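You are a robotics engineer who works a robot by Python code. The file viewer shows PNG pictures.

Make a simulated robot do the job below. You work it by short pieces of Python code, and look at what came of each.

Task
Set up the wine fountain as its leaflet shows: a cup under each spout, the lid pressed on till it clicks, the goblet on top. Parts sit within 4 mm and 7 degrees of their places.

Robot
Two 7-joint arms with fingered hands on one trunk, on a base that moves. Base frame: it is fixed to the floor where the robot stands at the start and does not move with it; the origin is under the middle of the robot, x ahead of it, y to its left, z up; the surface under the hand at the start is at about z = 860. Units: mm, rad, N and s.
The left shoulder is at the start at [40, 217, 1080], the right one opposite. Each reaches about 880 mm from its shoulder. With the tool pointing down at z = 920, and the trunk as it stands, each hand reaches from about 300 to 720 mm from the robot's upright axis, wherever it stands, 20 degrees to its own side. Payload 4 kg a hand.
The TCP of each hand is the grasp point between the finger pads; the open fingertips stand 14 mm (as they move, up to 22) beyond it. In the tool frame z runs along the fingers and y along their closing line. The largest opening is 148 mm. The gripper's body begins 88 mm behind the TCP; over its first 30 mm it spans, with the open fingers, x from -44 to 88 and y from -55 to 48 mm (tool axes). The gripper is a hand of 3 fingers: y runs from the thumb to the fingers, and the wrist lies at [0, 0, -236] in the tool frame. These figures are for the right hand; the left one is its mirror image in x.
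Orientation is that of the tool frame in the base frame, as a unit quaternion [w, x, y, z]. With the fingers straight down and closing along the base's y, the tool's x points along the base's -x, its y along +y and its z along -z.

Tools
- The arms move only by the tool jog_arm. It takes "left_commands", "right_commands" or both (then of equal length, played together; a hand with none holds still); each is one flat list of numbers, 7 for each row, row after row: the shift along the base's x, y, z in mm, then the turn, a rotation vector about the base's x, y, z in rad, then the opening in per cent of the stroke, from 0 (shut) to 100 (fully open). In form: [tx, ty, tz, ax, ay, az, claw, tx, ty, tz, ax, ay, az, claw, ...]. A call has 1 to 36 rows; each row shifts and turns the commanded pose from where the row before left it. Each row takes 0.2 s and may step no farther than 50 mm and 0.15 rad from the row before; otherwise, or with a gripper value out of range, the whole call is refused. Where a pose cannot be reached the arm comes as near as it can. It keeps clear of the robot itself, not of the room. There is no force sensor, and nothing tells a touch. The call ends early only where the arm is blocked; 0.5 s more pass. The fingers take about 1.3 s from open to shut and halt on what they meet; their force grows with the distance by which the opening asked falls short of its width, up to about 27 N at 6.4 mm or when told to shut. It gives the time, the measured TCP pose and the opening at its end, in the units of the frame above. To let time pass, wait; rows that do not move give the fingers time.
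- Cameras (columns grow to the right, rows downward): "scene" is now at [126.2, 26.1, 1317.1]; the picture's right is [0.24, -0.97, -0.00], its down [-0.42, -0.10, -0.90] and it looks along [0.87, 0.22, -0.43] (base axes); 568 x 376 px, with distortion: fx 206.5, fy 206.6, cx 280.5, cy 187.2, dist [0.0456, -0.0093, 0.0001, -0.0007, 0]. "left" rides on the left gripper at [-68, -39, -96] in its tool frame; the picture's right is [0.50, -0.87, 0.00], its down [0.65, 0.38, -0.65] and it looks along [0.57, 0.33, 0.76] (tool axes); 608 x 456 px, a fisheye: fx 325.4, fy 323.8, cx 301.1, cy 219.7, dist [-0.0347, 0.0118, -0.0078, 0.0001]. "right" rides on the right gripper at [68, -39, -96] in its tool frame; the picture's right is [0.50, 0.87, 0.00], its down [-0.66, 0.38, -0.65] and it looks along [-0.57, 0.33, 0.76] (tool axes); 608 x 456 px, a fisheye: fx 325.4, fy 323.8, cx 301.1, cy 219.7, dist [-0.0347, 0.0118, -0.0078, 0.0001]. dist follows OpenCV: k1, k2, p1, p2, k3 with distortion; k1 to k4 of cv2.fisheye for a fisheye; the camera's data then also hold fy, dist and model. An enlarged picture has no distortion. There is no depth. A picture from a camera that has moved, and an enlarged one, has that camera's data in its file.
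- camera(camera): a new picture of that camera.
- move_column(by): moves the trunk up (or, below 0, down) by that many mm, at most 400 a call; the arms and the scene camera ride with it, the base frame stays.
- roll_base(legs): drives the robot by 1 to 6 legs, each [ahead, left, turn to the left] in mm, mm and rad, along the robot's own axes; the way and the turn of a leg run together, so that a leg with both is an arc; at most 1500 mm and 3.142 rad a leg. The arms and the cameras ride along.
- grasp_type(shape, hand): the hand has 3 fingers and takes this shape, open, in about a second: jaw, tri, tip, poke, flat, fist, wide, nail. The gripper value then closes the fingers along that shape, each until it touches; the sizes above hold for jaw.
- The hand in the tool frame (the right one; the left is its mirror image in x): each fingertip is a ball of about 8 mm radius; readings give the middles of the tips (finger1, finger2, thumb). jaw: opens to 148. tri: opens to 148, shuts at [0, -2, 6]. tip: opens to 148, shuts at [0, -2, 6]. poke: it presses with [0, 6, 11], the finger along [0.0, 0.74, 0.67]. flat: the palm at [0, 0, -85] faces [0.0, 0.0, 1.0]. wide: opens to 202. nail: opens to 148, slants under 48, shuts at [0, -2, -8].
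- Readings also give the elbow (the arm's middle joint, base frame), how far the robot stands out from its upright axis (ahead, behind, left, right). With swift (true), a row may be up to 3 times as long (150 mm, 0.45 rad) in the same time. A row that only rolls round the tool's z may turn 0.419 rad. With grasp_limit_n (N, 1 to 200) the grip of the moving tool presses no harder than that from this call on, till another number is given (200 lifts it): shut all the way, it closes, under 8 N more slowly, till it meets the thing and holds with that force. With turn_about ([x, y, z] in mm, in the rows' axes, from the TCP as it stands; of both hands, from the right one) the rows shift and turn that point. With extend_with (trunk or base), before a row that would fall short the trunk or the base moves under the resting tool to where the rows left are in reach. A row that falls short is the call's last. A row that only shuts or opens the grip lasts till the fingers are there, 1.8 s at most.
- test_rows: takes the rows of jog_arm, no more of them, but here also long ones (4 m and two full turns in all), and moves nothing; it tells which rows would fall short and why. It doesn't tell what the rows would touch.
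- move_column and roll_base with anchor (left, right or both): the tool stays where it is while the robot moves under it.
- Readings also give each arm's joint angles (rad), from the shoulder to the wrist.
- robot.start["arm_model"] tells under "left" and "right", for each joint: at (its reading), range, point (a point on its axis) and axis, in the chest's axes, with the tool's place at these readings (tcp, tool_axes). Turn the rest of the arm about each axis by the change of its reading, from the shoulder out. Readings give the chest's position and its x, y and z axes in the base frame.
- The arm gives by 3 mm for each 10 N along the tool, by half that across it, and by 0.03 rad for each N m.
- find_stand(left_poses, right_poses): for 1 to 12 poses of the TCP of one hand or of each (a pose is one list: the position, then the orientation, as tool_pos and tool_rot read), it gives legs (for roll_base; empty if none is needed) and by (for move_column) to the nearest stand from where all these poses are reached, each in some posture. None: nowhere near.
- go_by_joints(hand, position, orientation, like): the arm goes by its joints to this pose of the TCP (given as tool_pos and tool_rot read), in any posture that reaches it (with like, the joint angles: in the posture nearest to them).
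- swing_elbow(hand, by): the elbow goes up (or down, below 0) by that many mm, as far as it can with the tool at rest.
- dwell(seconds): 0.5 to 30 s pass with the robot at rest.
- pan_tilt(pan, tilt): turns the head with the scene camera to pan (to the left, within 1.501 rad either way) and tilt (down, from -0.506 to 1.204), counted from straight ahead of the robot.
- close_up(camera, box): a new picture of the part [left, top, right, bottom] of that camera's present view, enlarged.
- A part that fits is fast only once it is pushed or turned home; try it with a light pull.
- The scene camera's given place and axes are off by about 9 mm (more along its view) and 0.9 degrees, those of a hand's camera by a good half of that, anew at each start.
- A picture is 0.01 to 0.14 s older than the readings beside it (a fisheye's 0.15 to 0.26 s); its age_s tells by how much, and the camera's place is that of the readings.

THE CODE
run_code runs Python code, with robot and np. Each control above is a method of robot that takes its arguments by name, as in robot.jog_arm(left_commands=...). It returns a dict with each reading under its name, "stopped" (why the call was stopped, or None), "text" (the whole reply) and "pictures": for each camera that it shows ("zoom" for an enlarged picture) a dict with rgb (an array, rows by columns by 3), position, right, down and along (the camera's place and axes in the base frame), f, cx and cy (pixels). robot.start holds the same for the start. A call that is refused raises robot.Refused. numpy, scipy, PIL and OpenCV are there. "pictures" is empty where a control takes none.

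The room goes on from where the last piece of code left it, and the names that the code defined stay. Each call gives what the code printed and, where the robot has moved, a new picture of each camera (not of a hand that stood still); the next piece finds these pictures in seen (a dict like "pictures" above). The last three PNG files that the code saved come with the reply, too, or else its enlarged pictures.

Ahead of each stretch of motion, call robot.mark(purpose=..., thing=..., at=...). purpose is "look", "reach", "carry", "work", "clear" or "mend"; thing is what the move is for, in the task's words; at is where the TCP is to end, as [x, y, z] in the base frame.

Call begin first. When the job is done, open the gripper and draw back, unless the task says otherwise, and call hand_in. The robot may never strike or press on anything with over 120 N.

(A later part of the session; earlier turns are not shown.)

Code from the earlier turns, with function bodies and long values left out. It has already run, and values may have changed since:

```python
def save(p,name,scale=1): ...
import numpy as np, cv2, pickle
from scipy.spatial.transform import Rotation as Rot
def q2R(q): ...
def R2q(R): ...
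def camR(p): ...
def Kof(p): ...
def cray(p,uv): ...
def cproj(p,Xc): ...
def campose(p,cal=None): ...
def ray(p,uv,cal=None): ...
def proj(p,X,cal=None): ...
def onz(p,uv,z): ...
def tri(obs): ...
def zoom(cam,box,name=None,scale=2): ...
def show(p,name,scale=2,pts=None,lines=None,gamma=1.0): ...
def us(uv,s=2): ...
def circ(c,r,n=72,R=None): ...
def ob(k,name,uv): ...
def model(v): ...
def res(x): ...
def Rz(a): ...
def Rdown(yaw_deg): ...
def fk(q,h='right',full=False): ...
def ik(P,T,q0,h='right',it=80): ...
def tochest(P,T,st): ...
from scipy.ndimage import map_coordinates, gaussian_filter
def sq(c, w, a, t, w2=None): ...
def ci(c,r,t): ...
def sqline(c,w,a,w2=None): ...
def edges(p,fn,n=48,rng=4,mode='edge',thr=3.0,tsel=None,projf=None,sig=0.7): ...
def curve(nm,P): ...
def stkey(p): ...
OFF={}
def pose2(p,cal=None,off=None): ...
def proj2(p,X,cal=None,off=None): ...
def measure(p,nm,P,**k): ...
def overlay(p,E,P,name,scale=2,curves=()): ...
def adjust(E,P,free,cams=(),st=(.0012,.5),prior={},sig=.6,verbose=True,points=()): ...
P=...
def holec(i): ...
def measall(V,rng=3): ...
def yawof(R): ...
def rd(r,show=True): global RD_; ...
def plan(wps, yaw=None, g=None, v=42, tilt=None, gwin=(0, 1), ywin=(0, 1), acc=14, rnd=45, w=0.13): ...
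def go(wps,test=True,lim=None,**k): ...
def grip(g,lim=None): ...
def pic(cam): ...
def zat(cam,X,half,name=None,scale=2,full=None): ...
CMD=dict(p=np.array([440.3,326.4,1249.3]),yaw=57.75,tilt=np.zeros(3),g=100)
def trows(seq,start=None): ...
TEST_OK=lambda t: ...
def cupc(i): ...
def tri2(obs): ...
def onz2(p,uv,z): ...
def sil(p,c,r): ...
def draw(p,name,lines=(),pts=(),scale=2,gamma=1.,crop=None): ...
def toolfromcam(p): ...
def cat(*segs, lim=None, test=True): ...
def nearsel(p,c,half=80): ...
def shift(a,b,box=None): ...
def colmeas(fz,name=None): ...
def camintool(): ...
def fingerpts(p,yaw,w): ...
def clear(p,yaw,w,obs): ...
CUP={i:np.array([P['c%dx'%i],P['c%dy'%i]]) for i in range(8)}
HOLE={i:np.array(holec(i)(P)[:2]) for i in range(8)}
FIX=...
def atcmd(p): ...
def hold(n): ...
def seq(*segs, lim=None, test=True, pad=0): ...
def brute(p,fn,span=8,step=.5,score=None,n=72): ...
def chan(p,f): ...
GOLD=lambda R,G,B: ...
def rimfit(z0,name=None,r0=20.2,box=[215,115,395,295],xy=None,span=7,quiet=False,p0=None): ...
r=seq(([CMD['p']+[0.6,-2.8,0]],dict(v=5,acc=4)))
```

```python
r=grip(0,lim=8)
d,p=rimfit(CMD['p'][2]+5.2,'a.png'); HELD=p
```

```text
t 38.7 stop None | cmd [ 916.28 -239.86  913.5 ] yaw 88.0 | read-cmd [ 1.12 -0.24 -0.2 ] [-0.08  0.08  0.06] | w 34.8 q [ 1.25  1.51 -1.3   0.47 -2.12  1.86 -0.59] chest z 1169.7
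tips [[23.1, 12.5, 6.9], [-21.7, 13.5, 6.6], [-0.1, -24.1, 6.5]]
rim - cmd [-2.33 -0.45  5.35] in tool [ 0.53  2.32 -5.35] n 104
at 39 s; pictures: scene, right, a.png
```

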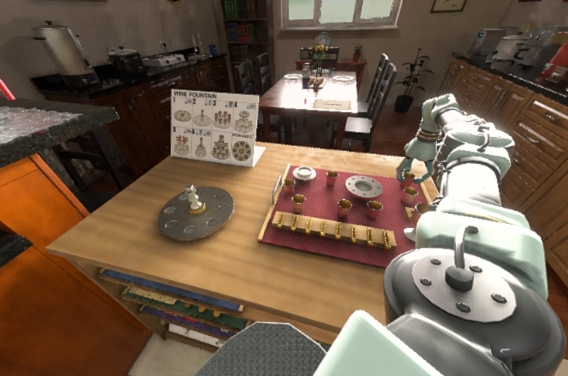

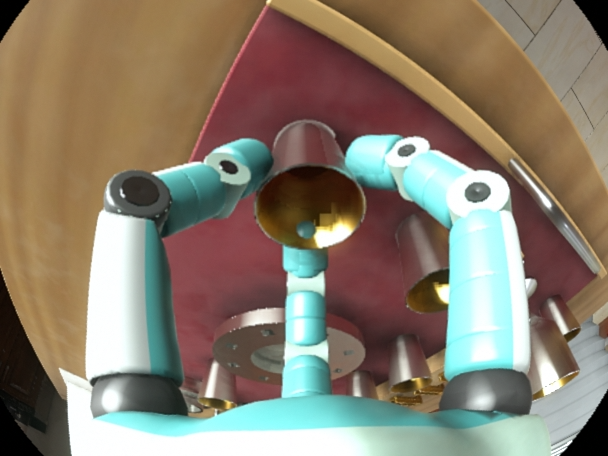

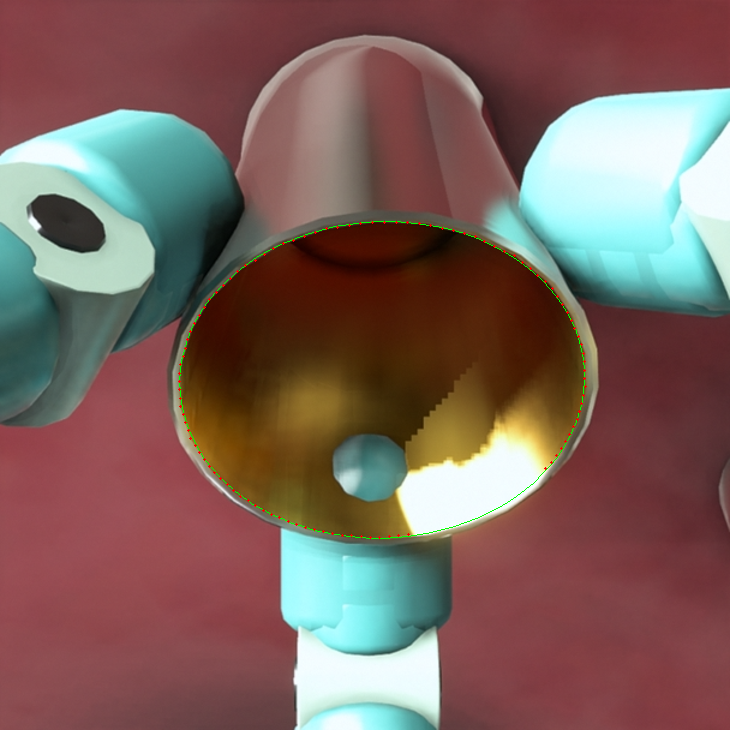

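```python
ONTRAY={i:True for i in range(8)}; INHOLE=set(); EXTRA=[]
def obstacles(skip=()):
    return FIX+EXTRA+[(*CUP[j],21.5,919) for j in range(8) if ONTRAY[j] and ('c',j) not in skip]+[(*HOLE[j],21.5,920) for j in INHOLE if ('h',j) not in skip]
def pathclear(segs,obs,held=None,w=None):
    keep=dict(CMD); best=(99,None); bh=(99,None)
    for s in segs:
        if isinstance(s[0],str):
            if s[0]=='g': CMD['g']=s[1]
            continue
        rows,e=plan(s[0],**s[1]); rows=np.array(rows).reshape(-1,7); p=CMD['p'].copy(); y=CMD['yaw']
        for rw in rows:
            for k in range(4):
                p=p+rw[:3]/4; y+=np.degrees(rw[5])/4; c_=clear(p,y,max(rw[6]*1.48,w or 0),obs)
                if c_<best[0]: best=(c_,p.copy())
                if held:
                    for x,yy,rr,z in obs:
                        c_=max(np.hypot(p[0]-x,p[1]-yy)-rr-held[0],p[2]-held[1]-z)
                        if c_<bh[0]: bh=(c_,p.copy())
        CMD.update(e)
    CMD.update(keep); print('clear fingers %.1f'%best[0],best[1],'| held %.1f'%bh[0],bh[1]); return min(best[0],bh[0])
def safe(*segs,skip=(),held=None,w=None,minc=3,**k):
    if pathclear(segs,obstacles(skip),held,w)<minc: print('NOT RUN: too close'); return None
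    return seq(*segs,**k)
def register(names=None,box=[100,0,500,330],name=None,span=5):
    # true camera pose from the plate; returns picture and (true - commanded) of the tool
    b=atcmd(zoom('right',box)); k=stkey(b); OFF.pop(k,None)
    rdg=toolfromcam(pic('right'))[0]-CMD['p']; OFF[k]=np.r_[0,0,0,rdg]
    names=names or [('hole',i) for i in range(8) if i not in INHOLE]+[('plrim',),('boss',)]
    for rg in (6,3,2):
        E=[(b,nm,measure(b,nm,P,rng=rg,n=96 if nm[0]=='plrim' else 40,thr=4)) for nm in names]; E=[e for e in E if len(e[2])]
        adjust(E,P,[],st=(.002,2.),verbose=(rg==2))
    R,C=pose2(b); Rc,Cc=camintool(); Rt=R@Rc.T; pt=C-Rt@Cc
    print('tool true-cmd',pt-CMD['p'],np.degrees(Rot.from_matrix(Rt@CMD['R'].T).as_rotvec()),'cam reading',rdg)
    if name: overlay(b,E,P,name,1.5)
    return b,pt,Rt
ONTRAY[7]=False
robot.mark(purpose='carry',thing='cup into the base plate',at=[*map(float,HOLE[7]),914])
h=HOLE[7]+[2.0,0.3]
r=safe(([(*CMD['p'][:2],960),(860,-170,990),(600,300,985),(*h,975),(*h,927.5)],dict(yaw=90,rnd=40)),held=(22,46),w=40,pad=3)
b,pt,Rt=register(name='a.png'); d,p=rimfit(CMD['p'][2]+5.2,None)
s=zat('scene',[*HOLE[7],890],30,'b.png',2)
```

```text
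clear fingers 11.0 [556.55 446.51 927.5 ] | held 14.1 [652.42 205.24 986.01]
t 45.0 stop None | cmd [556.55 446.51 927.5 ] yaw 90.0 | read-cmd [ 1.25  0.79 -1.8 ] [0.   0.   0.32] | w 34.8 q [ 1.44  0.45 -1.33  1.29 -2.46  2.11  1.1 ] chest z 1169.5
n 183 med px 0.55 out 0.18

tool true-cmd [ 1.73  1.3  -1.97] [0.09 0.12 0.37] cam reading [ 2.73  0.58 -2.01]
rim - cmd [-0.29  0.62  3.71] in tool [-0.62  0.29 -3.71] n 108
at 45 s; pictures: scene, right, a.png, b.png
```

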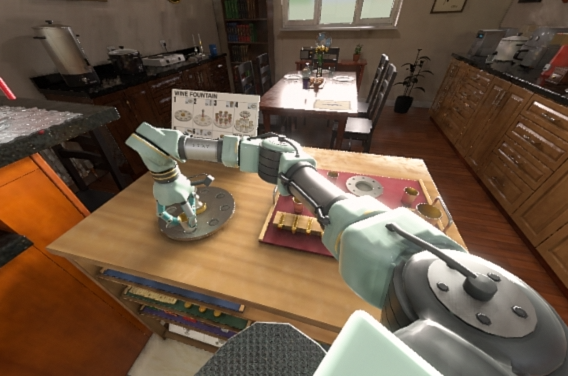

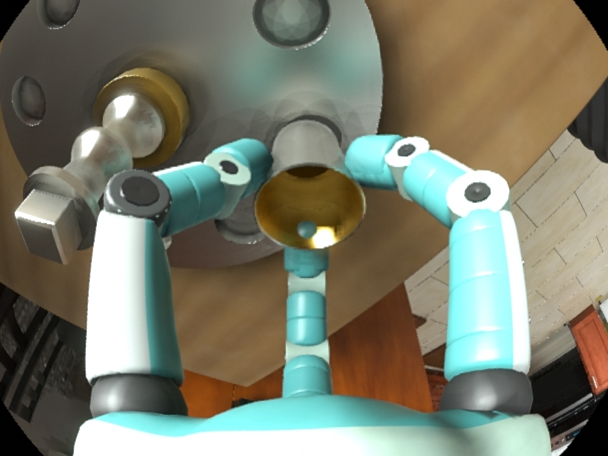

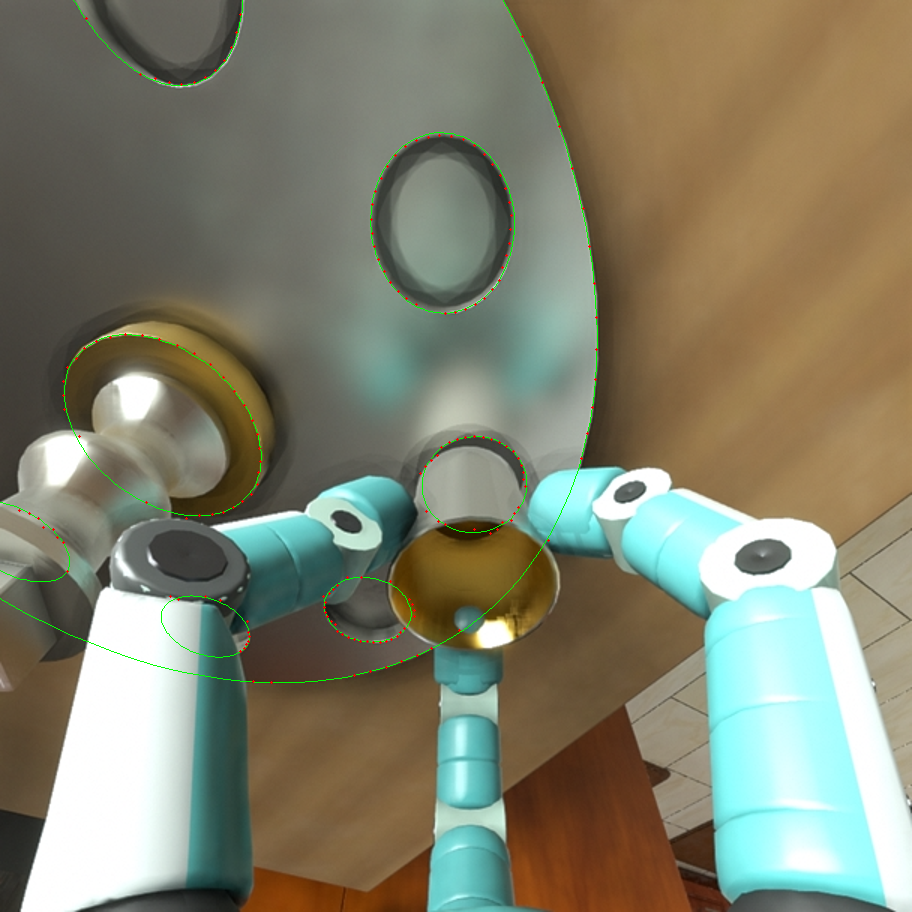

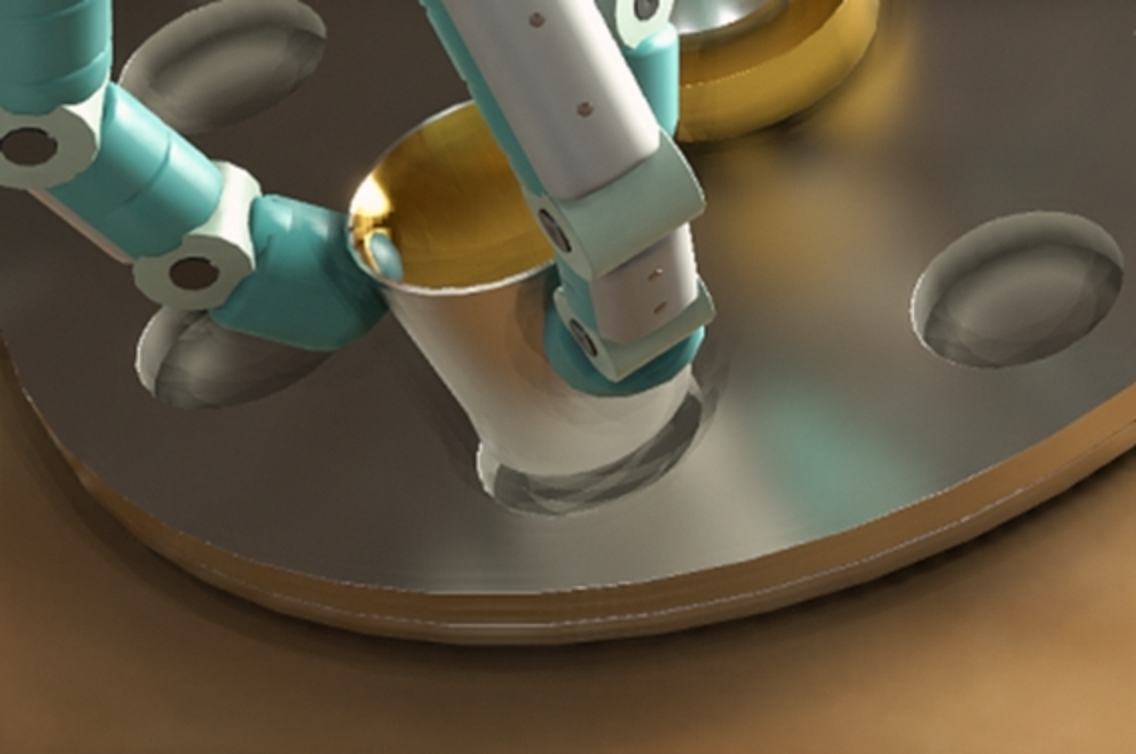

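```python
def footfit(p,c0,z,r0=16,free=('b_x','b_y'),name=None,rngs=(8,4,2),half=88):
    Q=dict(b_x=c0[0],b_y=c0[1],b_z=z,b_r=r0); nm=('c','b','b')
    for rg in rngs:
        E=[(p,nm,measure(p,nm,Q,rng=rg,n=144,tsel=nearsel(p,c0,half),thr=4))]; adjust(E,Q,list(free),st=None,verbose=0,sig=1)
    if name: overlay(p,E,Q,name,1.5)
    return Q
# picture from the pick: tool pose was the commanded one of then
c0=np.array([916.28-2.33,-239.86-.45]); 
for h in (50,51,52):
    Q=footfit(HELD,c0,913.5+5.35-h,free=('b_x','b_y','b_r'),name='a.png'); print(h,np.array([Q['b_x'],Q['b_y']])-c0,Q['b_r'])
c1=CMD['p'][:2]+d[:2]
Q=footfit(p,c1,CMD['p'][2]+d[2]-51,r0=Q['b_r'],name='b.png',rngs=(5,3,2)); print(np.array([Q['b_x'],Q['b_y']])-c1,np.array([Q['b_x'],Q['b_y']])-HOLE[7])
```

```text
50 [0.44 0.3 ] 16.632684474763245
51 [0.17 0.76] 16.745942946207833
52 [-0.09  1.21] 16.853396125967535
[-0.23 -0.35] [1.48 0.57]
at 45 s; pictures: a.png, b.png
```

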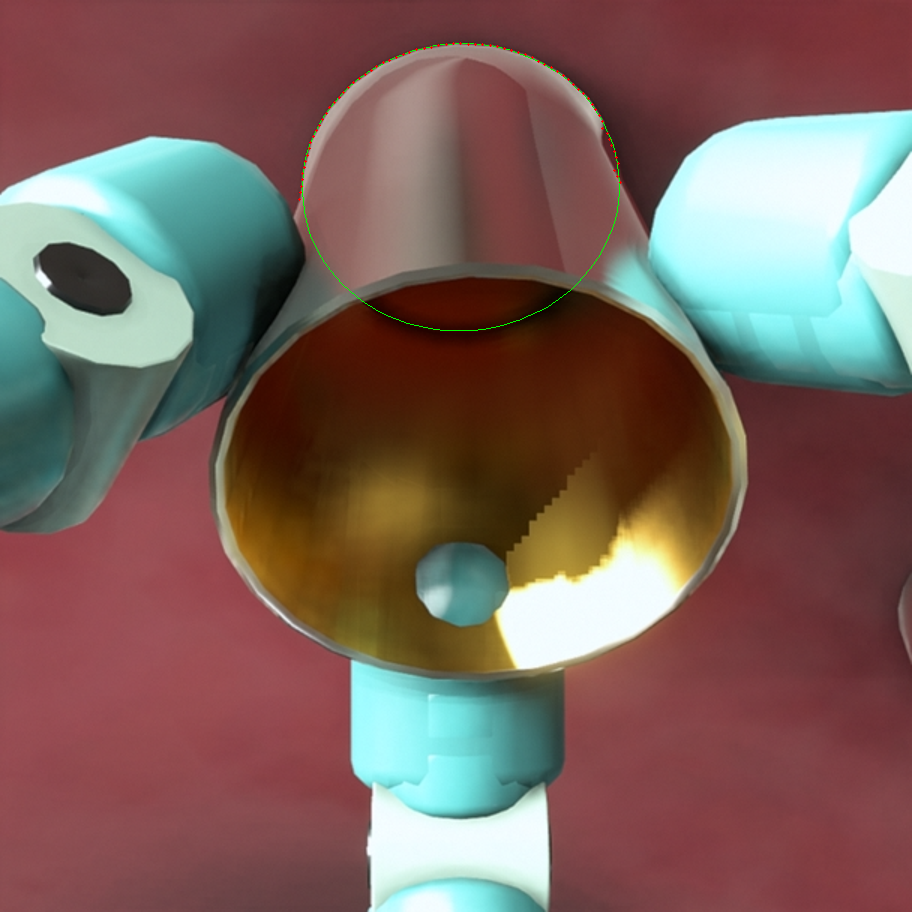

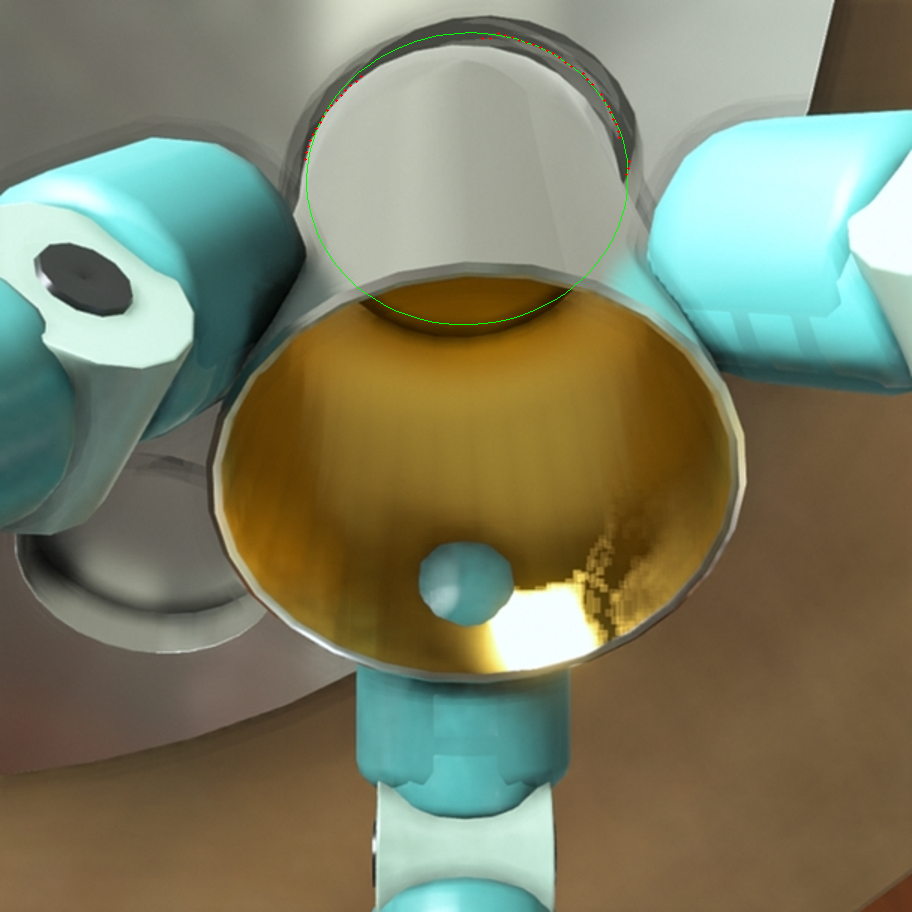

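```python
r=seq(('wait',5),test=False)
b,pt,Rt=register(); d,p=rimfit(CMD['p'][2]+4.2,None)
```

```text
t 46.3 stop None | cmd [556.55 446.51 927.5 ] yaw 90.0 | read-cmd [ 1.45  0.79 -1.8 ] [0.   0.   0.32] | w 35.7 q [ 1.44  0.45 -1.33  1.29 -2.46  2.11  1.1 ] chest z 1169.5
n 181 med px 0.6 out 0.2

tool true-cmd [ 2.39  1.18 -2.2 ] [0.04 0.18 0.37] cam reading [ 2.87  0.58 -1.93]
rim - cmd [0.77 0.43 4.08] in tool [-0.43 -0.77 -4.08] n 109
at 46 s; pictures: scene, 151_zoom.png, 153_zoom.png
```

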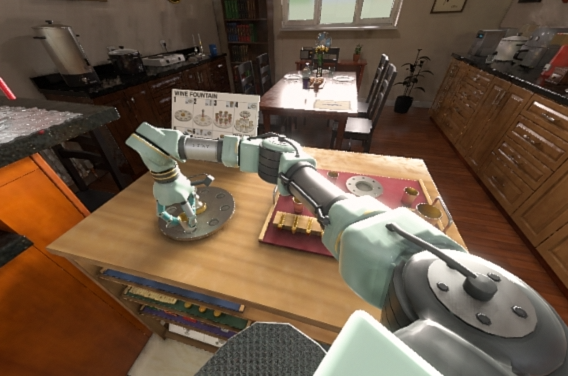

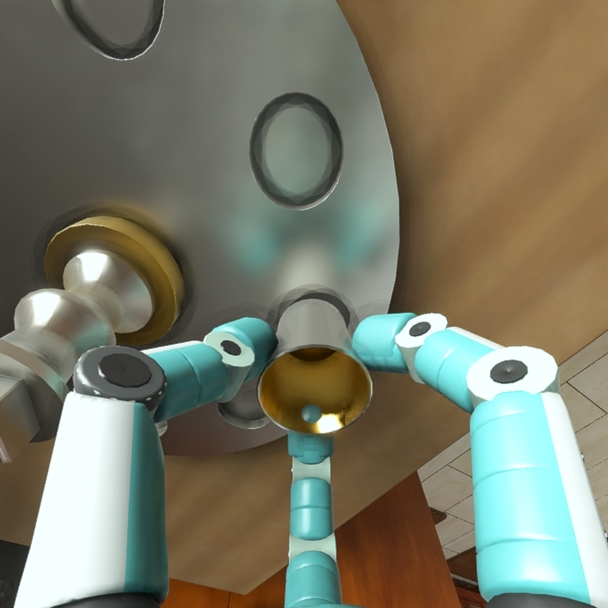

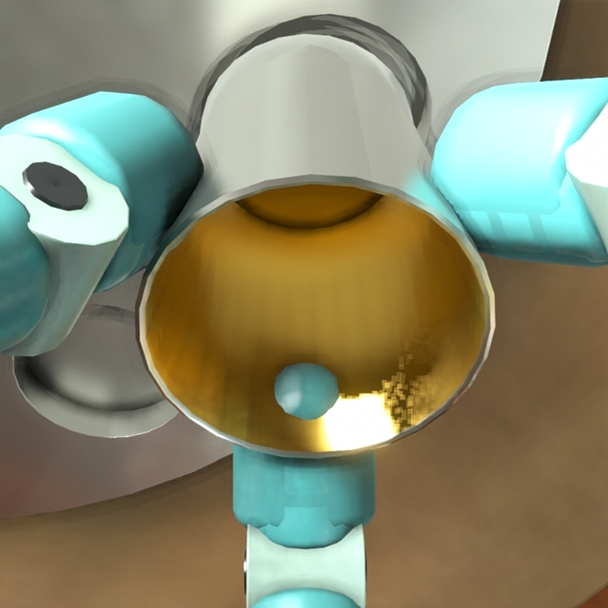

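```python
lib7=r'''
def unhidden(p,D,X,spheres):
    # drop edge points whose line of sight passes through one of the spheres (x,y,z,r)
    C=pose2(p)[1]; d=X-C; L=np.linalg.norm(d,axis=1); d=d/L[:,None]; v=spheres[:,:3]-C; s=d@v.T
    dist=np.sqrt(np.maximum((v**2).sum(1)[None]-s*s,0)); hid=((dist<spheres[:,3][None])&(s>0)&(s<L[:,None])).any(1); return D[~hid]
def cylsph(x,y,z0,z1,r0,r1=None,n=8):
    r1=r0 if r1 is None else r1; out=[]
    for u in np.linspace(0,1,n):
        z=z0+(z1-z0)*u; r=r0+(r1-r0)*u; s=min(r,7)
        out+=[[x+(r-s)*np.cos(a),y+(r-s)*np.sin(a),z,s+.5] for a in np.linspace(0,2*np.pi,13)[:-1]]+[[x,y,z,s+2]]
    return np.array(out)
def handsph(w):
    F=fingerpts(CMD['p'],CMD['yaw'],w)[:-1].copy(); F[:,3]+=4; return F
def mvis(p,nm,Q,sph,**k):
    D=measure(p,nm,Q,**k)
    return unhidden(p,D,curve(nm,Q)(D[:,0]),sph) if len(D) else D
def truetool(b):
    R,C=pose2(b); Rc,Cc=camintool(); Rt=R@Rc.T; return C-Rt@Cc,Rt
def regist(items,sph,name=None,verbose=True,rngs=(6,3,2),Q=None):
    # items: list of (picture, curves, range factor); all from the right camera at this pose
    Q=Q or P; b=items[0][0]; k=stkey(b); rdg=toolfromcam(pic('right'))[0]-CMD['p']; OFF[k]=np.r_[0,0,0,rdg]
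    for i,rg in enumerate(rngs):
        E=[(p,nm,mvis(p,nm,Q,sph,rng=rg,n=160 if nm[0] in('plrim','rgo') else (24 if nm[0]=='rh' else 64),thr=4)) for p,L,first in items if i>=first for nm in L]; E=[e for e in E if len(e[2])]
        adjust(E,Q,[],st=(.002,2.),verbose=verbose and i==len(rngs)-1)
    pt,Rt=truetool(b)
    if verbose: print('tool true-cmd',pt-CMD['p'],np.degrees(Rot.from_matrix(Rt@CMD['R'].T).as_rotvec()),'cam reading',rdg)
    if name: overlay(b,E,Q,name,1.3)
    return pt,Rt,E
def cupoff(h,footoff=(0,0),name='a.png',name2='b.png',zrel=5.2):
    b=atcmd(zoom('right',[60,0,540,330])); n=atcmd(zoom('right',[215,95,395,275])); c=CMD['p']
    sph=np.concatenate([handsph(36),cylsph(c[0],c[1],c[2]-43,c[2]+4,18,23.5),cylsph(P['pl_x'],P['pl_y'],893,975,18)]+[cylsph(*HOLE[j],878,916,18,22) for j in INHOLE])
    pt,Rt,E=regist([(b,[('hole',i) for i in range(8) if i not in INHOLE]+[('plrim',),('boss',)],0)],sph,name)
    d,_=rimfit(pt[2]+zrel,None,p0=n,xy=pt[:2],quiet=True,span=4); rim=CMD['p']+d
    foot=rim[:2]+(Rz(np.radians(CMD['yaw']))@[*footoff,0])[:2]
    print('rim in tool',Rt.T@(rim-pt),'foot - hole',foot-HOLE[h],'foot z over plate %.1f'%(rim[2]-50-P['pl_z']))
    draw(n,name2,[circ([*HOLE[h],P['pl_z']],17.4),circ([*foot,rim[2]-50],16.6),circ(rim,20.2)],scale=1.3)
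    return np.r_[foot-HOLE[h],rim[2]-50-P['pl_z']]
'''
open('lib7.py','w').write(lib7); exec(lib7)
fo=(Rz(-np.radians(88))@[.44,.3,0])[:2]
e=cupoff(7,fo)
r=seq(([CMD['p']+[-e[0],-e[1],-(e[2]-2.5)]],dict(v=3,acc=3)))
e=cupoff(7,fo)
```

```text
n 281 med px 0.44 out 0.12

tool true-cmd [ 2.1   1.23 -2.25] [-0.03  0.02  0.35] cam reading [ 2.87  0.58 -1.93]
rim in tool [ 0.69  1.65 -6.2 ] foot - hole [2.88 1.16] foot z over plate 5.0
t 47.4 stop None | cmd [553.67 445.35 924.97] yaw 90.0 | read-cmd [ 0.73 -0.85 -0.97] [0.   0.   0.32] | w 35.7 q [ 1.43  0.45 -1.33  1.31 -2.46  2.11  1.11] chest z 1169.5
n 262 med px 0.42 out 0.11

tool true-cmd [ 1.84  0.83 -1.53] [-0.03  0.01  0.37] cam reading [ 2.82  0.11 -1.98]
rim in tool [ 0.66  1.68 -6.17] foot - hole [-0.28 -0.38] foot z over plate 3.2
at 47 s; pictures: scene, right, a.png, b.png
```

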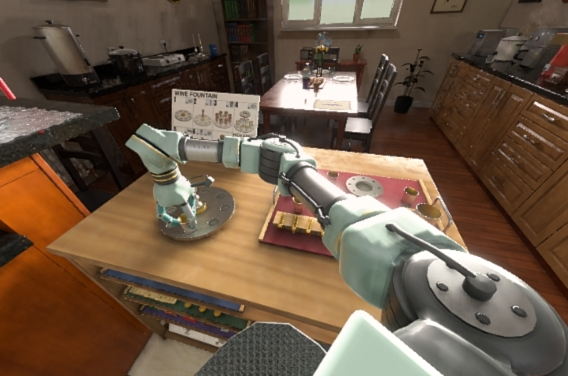

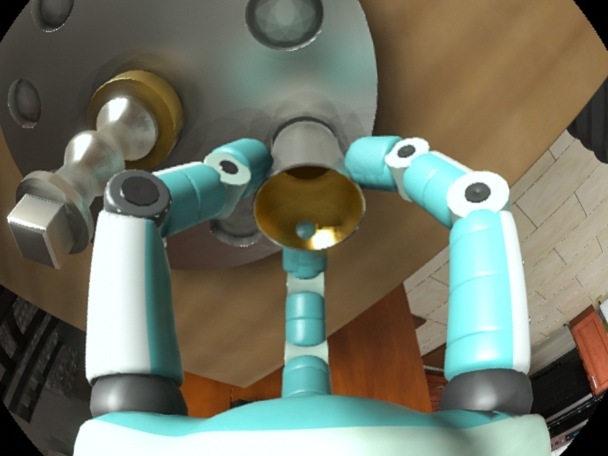

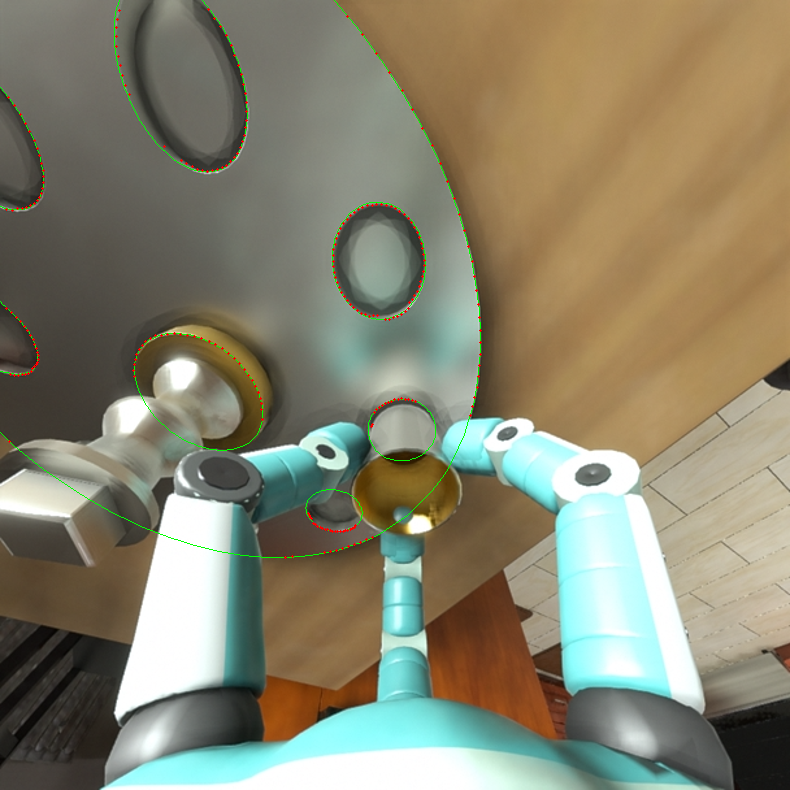

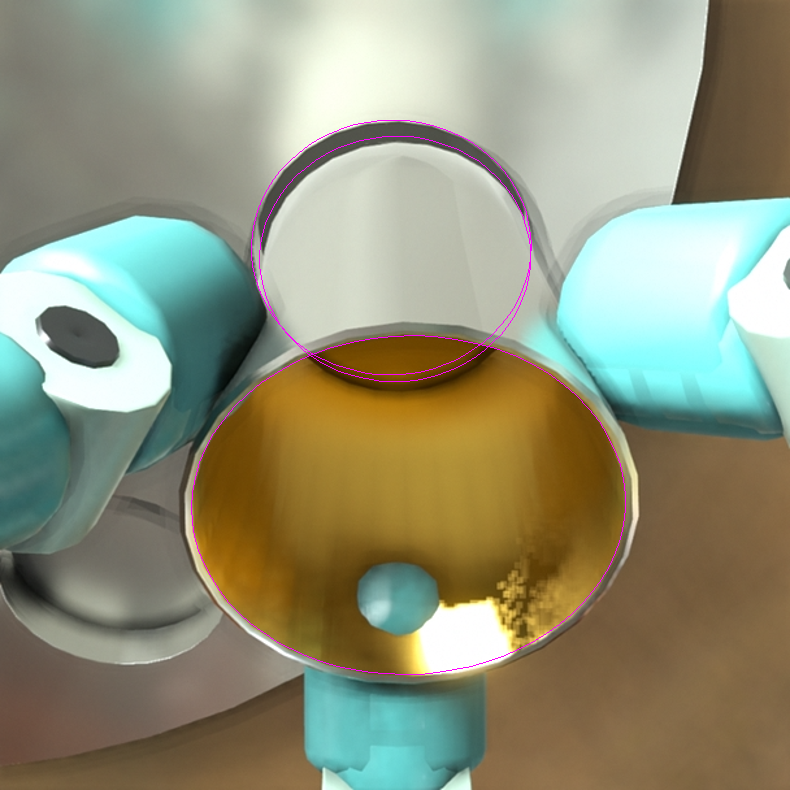

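```python
r=seq(([CMD['p']+[.45,-.1,-1.5],CMD['p']+[.45,-.1,-11.2]],dict(v=4,acc=3)))
e=cupoff(7,fo,name=None,name2='a.png',zrel=6); s=zat('scene',[*HOLE[7],890],25,'b.png',1.5)
```

```text
t 48.5 stop None | cmd [554.12 445.25 913.77] yaw 90.0 | read-cmd [ 2.38 -1.15 -0.27] [ 0.08 -0.08  0.32] | w 35.7 q [ 1.41  0.45 -1.33  1.31 -2.47  2.09  1.12] chest z 1169.5
n 241 med px 0.42 out 0.08

tool true-cmd [ 1.72 -0.    0.41] [0.04 0.02 0.32] cam reading [ 1.17 -2.23 -0.83]
rim in tool [ 0.96  1.65 -6.52] foot - hole [ 0.07 -1.62] foot z over plate -5.7
at 49 s; pictures: scene, right, a.png, b.png
```

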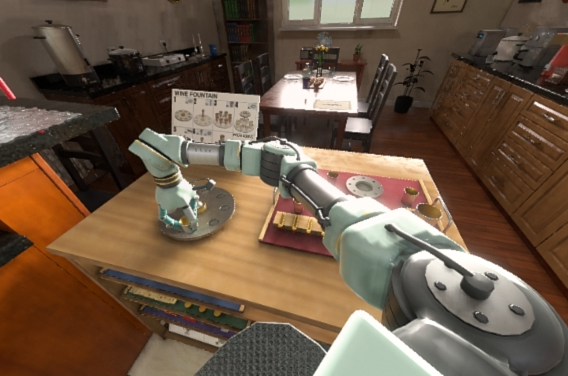

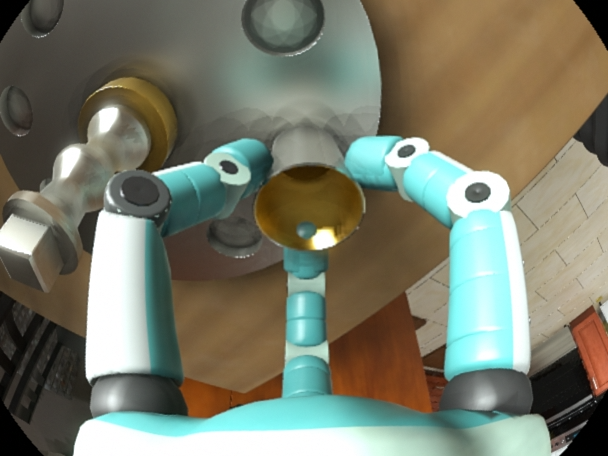

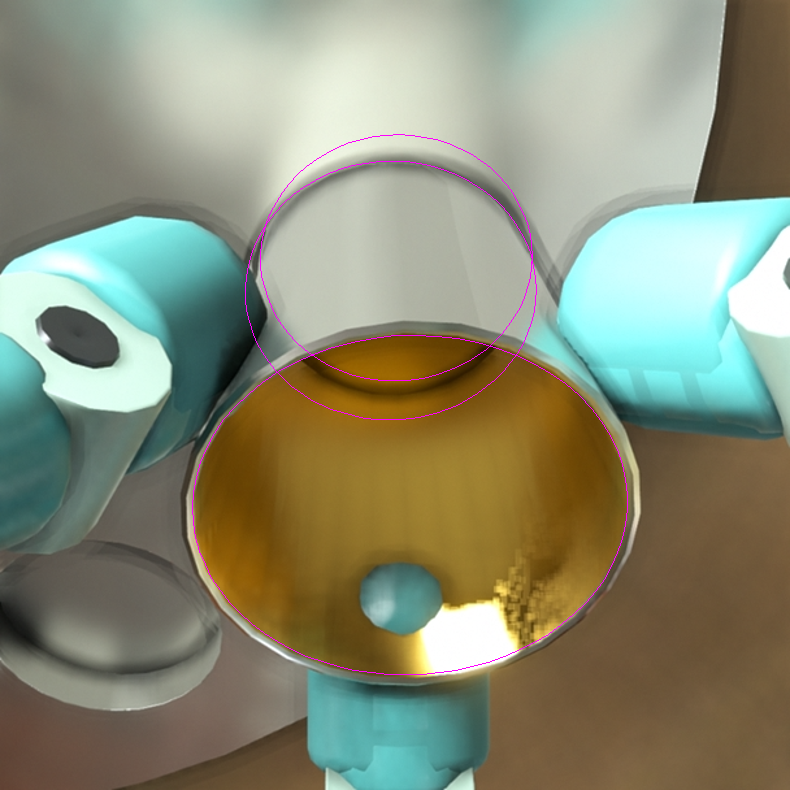

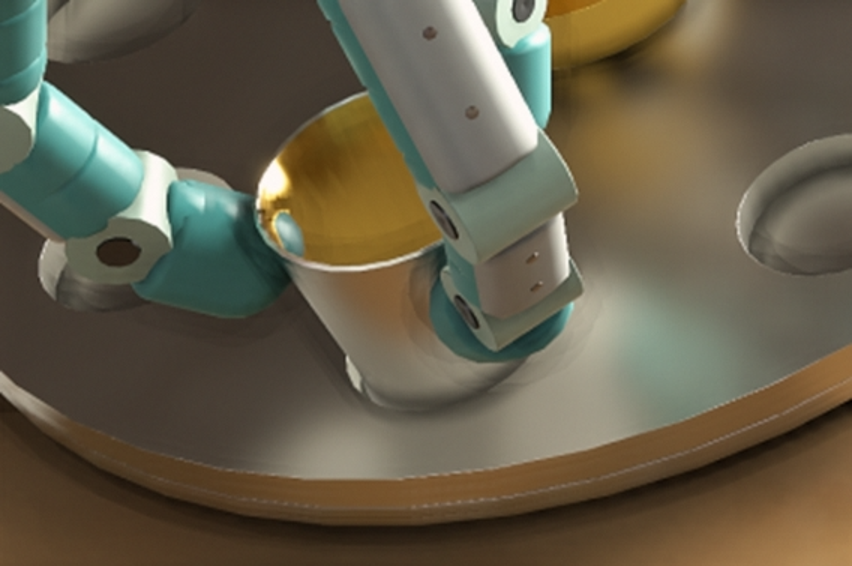

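```python
def bestyaw(p,w,obs,rng,pref=None):
    L=[(min(clear([*p[:2],z],y,w,obs) for z in (p[2],p[2]+15,p[2]+30)),y) for y in rng]
    return [(y,int(c_)) for c_,y in L]
def checkcup(h,name='a.png',z0=920):
    b=atcmd(zoom('right',[60,0,540,330])); n=atcmd(zat('right',[*HOLE[h],z0],70))
    sph=np.concatenate([handsph(52),cylsph(P['pl_x'],P['pl_y'],893,975,18)]+[cylsph(*HOLE[j],878,916,18,22) for j in INHOLE])
    regist([(b,[('hole',i) for i in range(8) if i not in INHOLE]+[('plrim',),('boss',)],0)],sph,None)
    d,_=rimfit(z0,name,p0=n,xy=HOLE[h],quiet=True,span=3); rim=CMD['p']+d; print('rim - hole',rim[:2]-HOLE[h],'z',rim[2].round(1))
robot.mark(purpose='clear',thing='cup',at=[554,445,955])
r=seq(('g',34),([CMD['p']+[0,0,40]],dict(v=20,acc=10))); INHOLE.add(7)
checkcup(7)
print(bestyaw([*HOLE[0],914],50,obstacles(),range(20,150,10)))
```

```text
t 50.8 stop None | cmd [554.12 445.25 953.77] yaw 90.0 | read-cmd [ 1.18 -2.35 -2.17] [-0.08 -0.08  0.32] | w 49.9 q [ 1.49  0.46 -1.35  1.31 -2.44  2.15  1.09] chest z 1169.5
n 358 med px 0.46 out 0.14

tool true-cmd [ 1.91 -0.84 -2.74] [-0.18  0.02  0.25] cam reading [ 2.04 -2.14 -1.79]
rim - hole [-0.33 -0.07] z 918.0
[(20, 6), (30, 3), (40, 5), (50, 11), (60, 11), (70, 4), (80, -1), (90, -5), (100, -6), (110, -4), (120, 0), (130, 7), (140, 6)]
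at 51 s; pictures: scene, right, a.png
```

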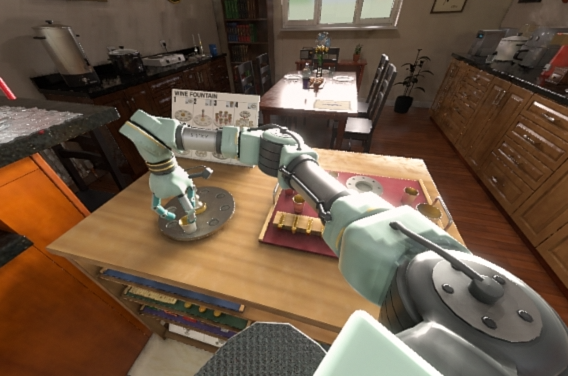

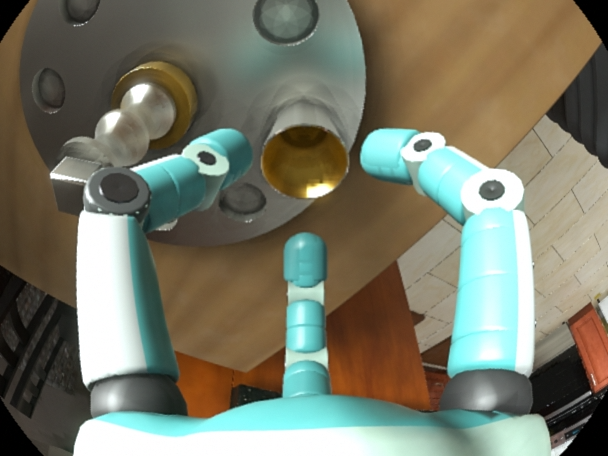

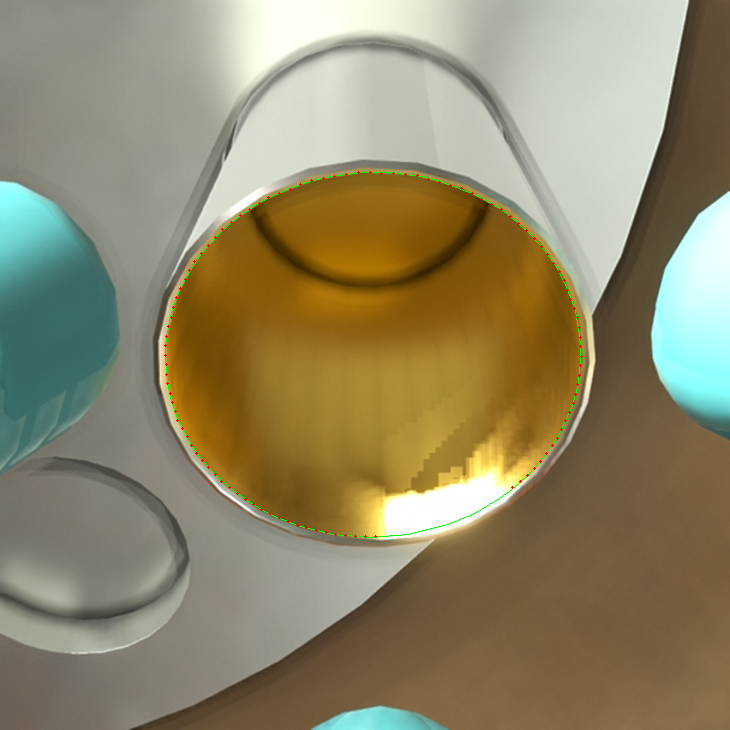

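```python
GC=np.array([.5,1.4,-5.5])
def cuperr(i,name=None):
    p=atcmd(zat('right',[*CUP[i],918.5],80)); d,_=rimfit(918.5,name,p0=p,xy=CUP[i],quiet=True); return CMD['p']+d-CMD['R']@GC,p
def reachcup(i,yaw,via):
    robot.mark(purpose='reach',thing='cup',at=[*map(float,CUP[i]),913])
    t=np.r_[CUP[i],918.5]-Rdown(yaw)@GC
    r=safe((list(via)+[(*t[:2],975),(*t[:2],942)],dict(yaw=yaw,g=38,rnd=50)),pad=1)
    if r is None or r['stopped']: return
    t,p=cuperr(i); print('aim',t)
    r=safe(([(*t[:2],930),t],dict(v=12,acc=8)),skip=[('c',i)],pad=1)
    if r is None or r['stopped']: return
    t,p=cuperr(i,'a.png'); print('left',t-CMD['p']); return t-CMD['p']
e=reachcup(6,55,[(*CMD['p'][:2],975),(620,250,985)])
```

```text
clear fingers 13.2 [ 824.57 -226.66  942.  ] | held 99.0 None
t 55.6 stop None | cmd [ 824.57 -226.66  942.  ] yaw 55.0 | read-cmd [ 2.13 -3.94 -0.7 ] [ 0.05 -0.1   0.28] | w 55.2 q [ 1.34  1.91 -1.44  1.31 -2.05  1.82  0.45] chest z 1167.7
aim [ 822.55 -222.7   912.67]
clear fingers 25.5 [ 822.55 -222.7   912.67] | held 99.0 None
t 57.7 stop None | cmd [ 822.55 -222.7   912.67] yaw 55.0 | read-cmd [-0.05 -2.2  -1.07] [ 0.05 -0.1   0.28] | w 55.2 q [ 1.38  1.9  -1.56  1.33 -1.99  1.71  0.52] chest z 1167.7
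left [ 0.5  -0.69  1.47]
at 58 s; pictures: scene, right, a.png
```

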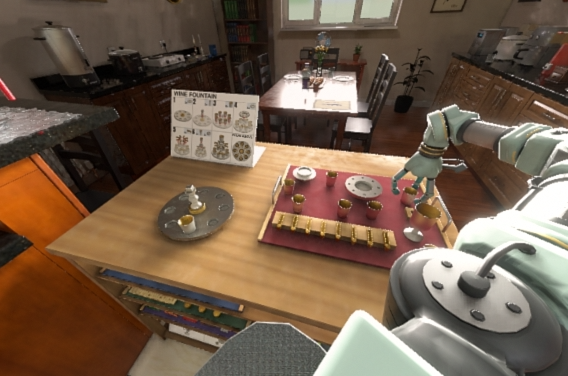

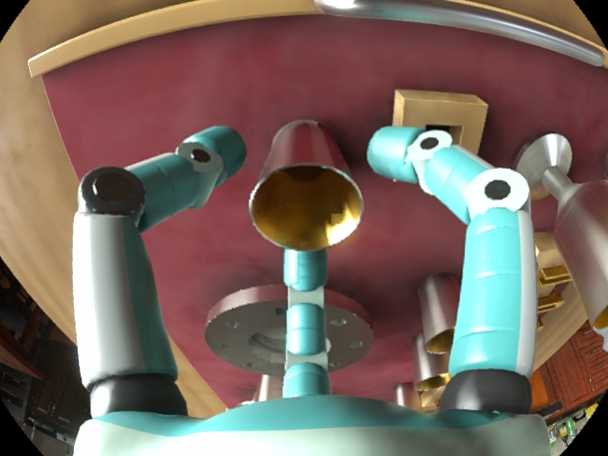

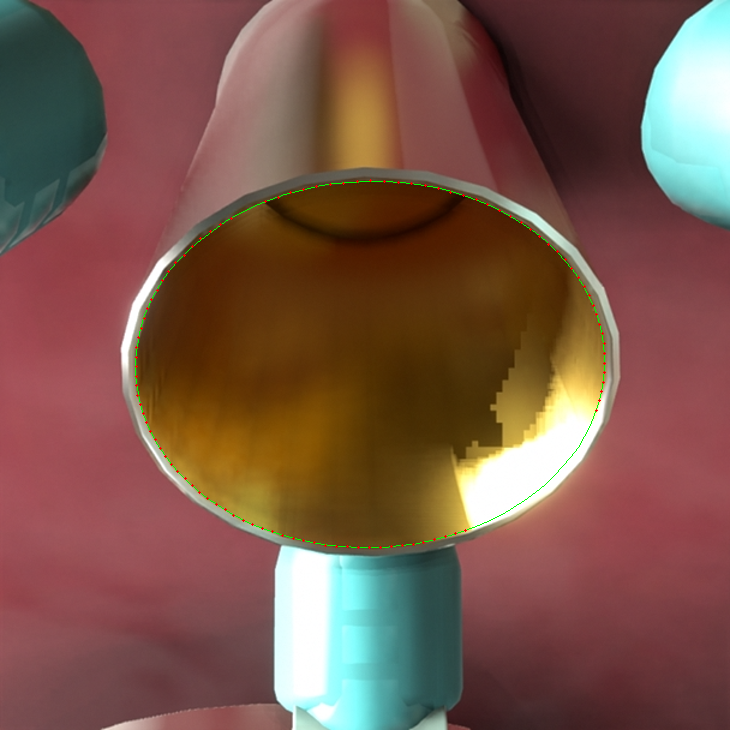

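```python
def takecup(i,zrel=6.5):
    global FO,RIMT
    r=grip(0,lim=8); p=atcmd(zoom('right',[215,95,395,275])); d,_=rimfit(CMD['p'][2]+zrel,None,p0=p,span=4,quiet=True); rim=CMD['p']+d
    Q=footfit(p,rim[:2],rim[2]-50,r0=16.6,name='c.png',rngs=(8,4,2),half=75); f=np.array([Q['b_x'],Q['b_y']])-rim[:2]
    FO=(Rz(-np.radians(CMD['yaw']))@[*f,0])[:2]; RIMT=CMD['R'].T@d; ONTRAY[i]=False; print('rim in tool',RIMT,'foot-rim',f)
def carrycup(h,yaw,via,bias=(1.7,0.8,-1.8),z=977):
    robot.mark(purpose='carry',thing='cup into the base plate',at=[*map(float,HOLE[h]),913])
    t=np.r_[HOLE[h]-(Rz(np.radians(yaw))@[*FO,0])[:2],P['pl_z']+6+50]-Rdown(yaw)@RIMT-bias
    r=safe(([(*CMD['p'][:2],980)]+list(via)+[(*t[:2],z),t],dict(yaw=yaw,rnd=35,ywin=(.1,.8))),held=(18,45),w=38,pad=1)
    if r is None or r['stopped']: return
    return cupoff(h,FO,name=None,zrel=-RIMT[2])
takecup(6)
e=carrycup(0,55,[(780,-100,990)],z=985)
```

```text
t 59.2 stop None | cmd [ 822.55 -222.7   912.67] yaw 55.0 | read-cmd [-0.25 -2.3  -1.27] [ 0.05 -0.1   0.28] | w 35.7 q [ 1.38  1.9  -1.56  1.33 -1.99  1.71  0.52] chest z 1167.7
tips [[21.2, 12.3, 6.5], [-23.3, 12.9, 5.1], [-0.1, -23.6, 4.8]]
rim in tool [-0.03  1.56 -6.98] foot-rim [-0.14  0.09]
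clear fingers 20.0 [596.64 390.06 927.24] | held 13.7 [658.31 225.25 986.68]
t 64.6 stop None | cmd [596.64 390.06 927.24] yaw 55.0 | read-cmd [ 1.06 -2.86 -0.54] [0.15 0.21 0.18] | w 35.3 q [ 1.38  0.62 -1.25  1.46 -2.51  2.17  1.65] chest z 1170.1
n 172 med px 0.26 out 0.04

tool true-cmd [ 0.76 -0.85  0.07] [0.11 0.17 0.12] cam reading [ 0.37 -2.22 -0.47]
rim in tool [-0.28  1.38 -7.61] foot - hole [-0.63 -1.56] foot z over plate 8.5
at 65 s; pictures: scene, right, c.png, b.png
```

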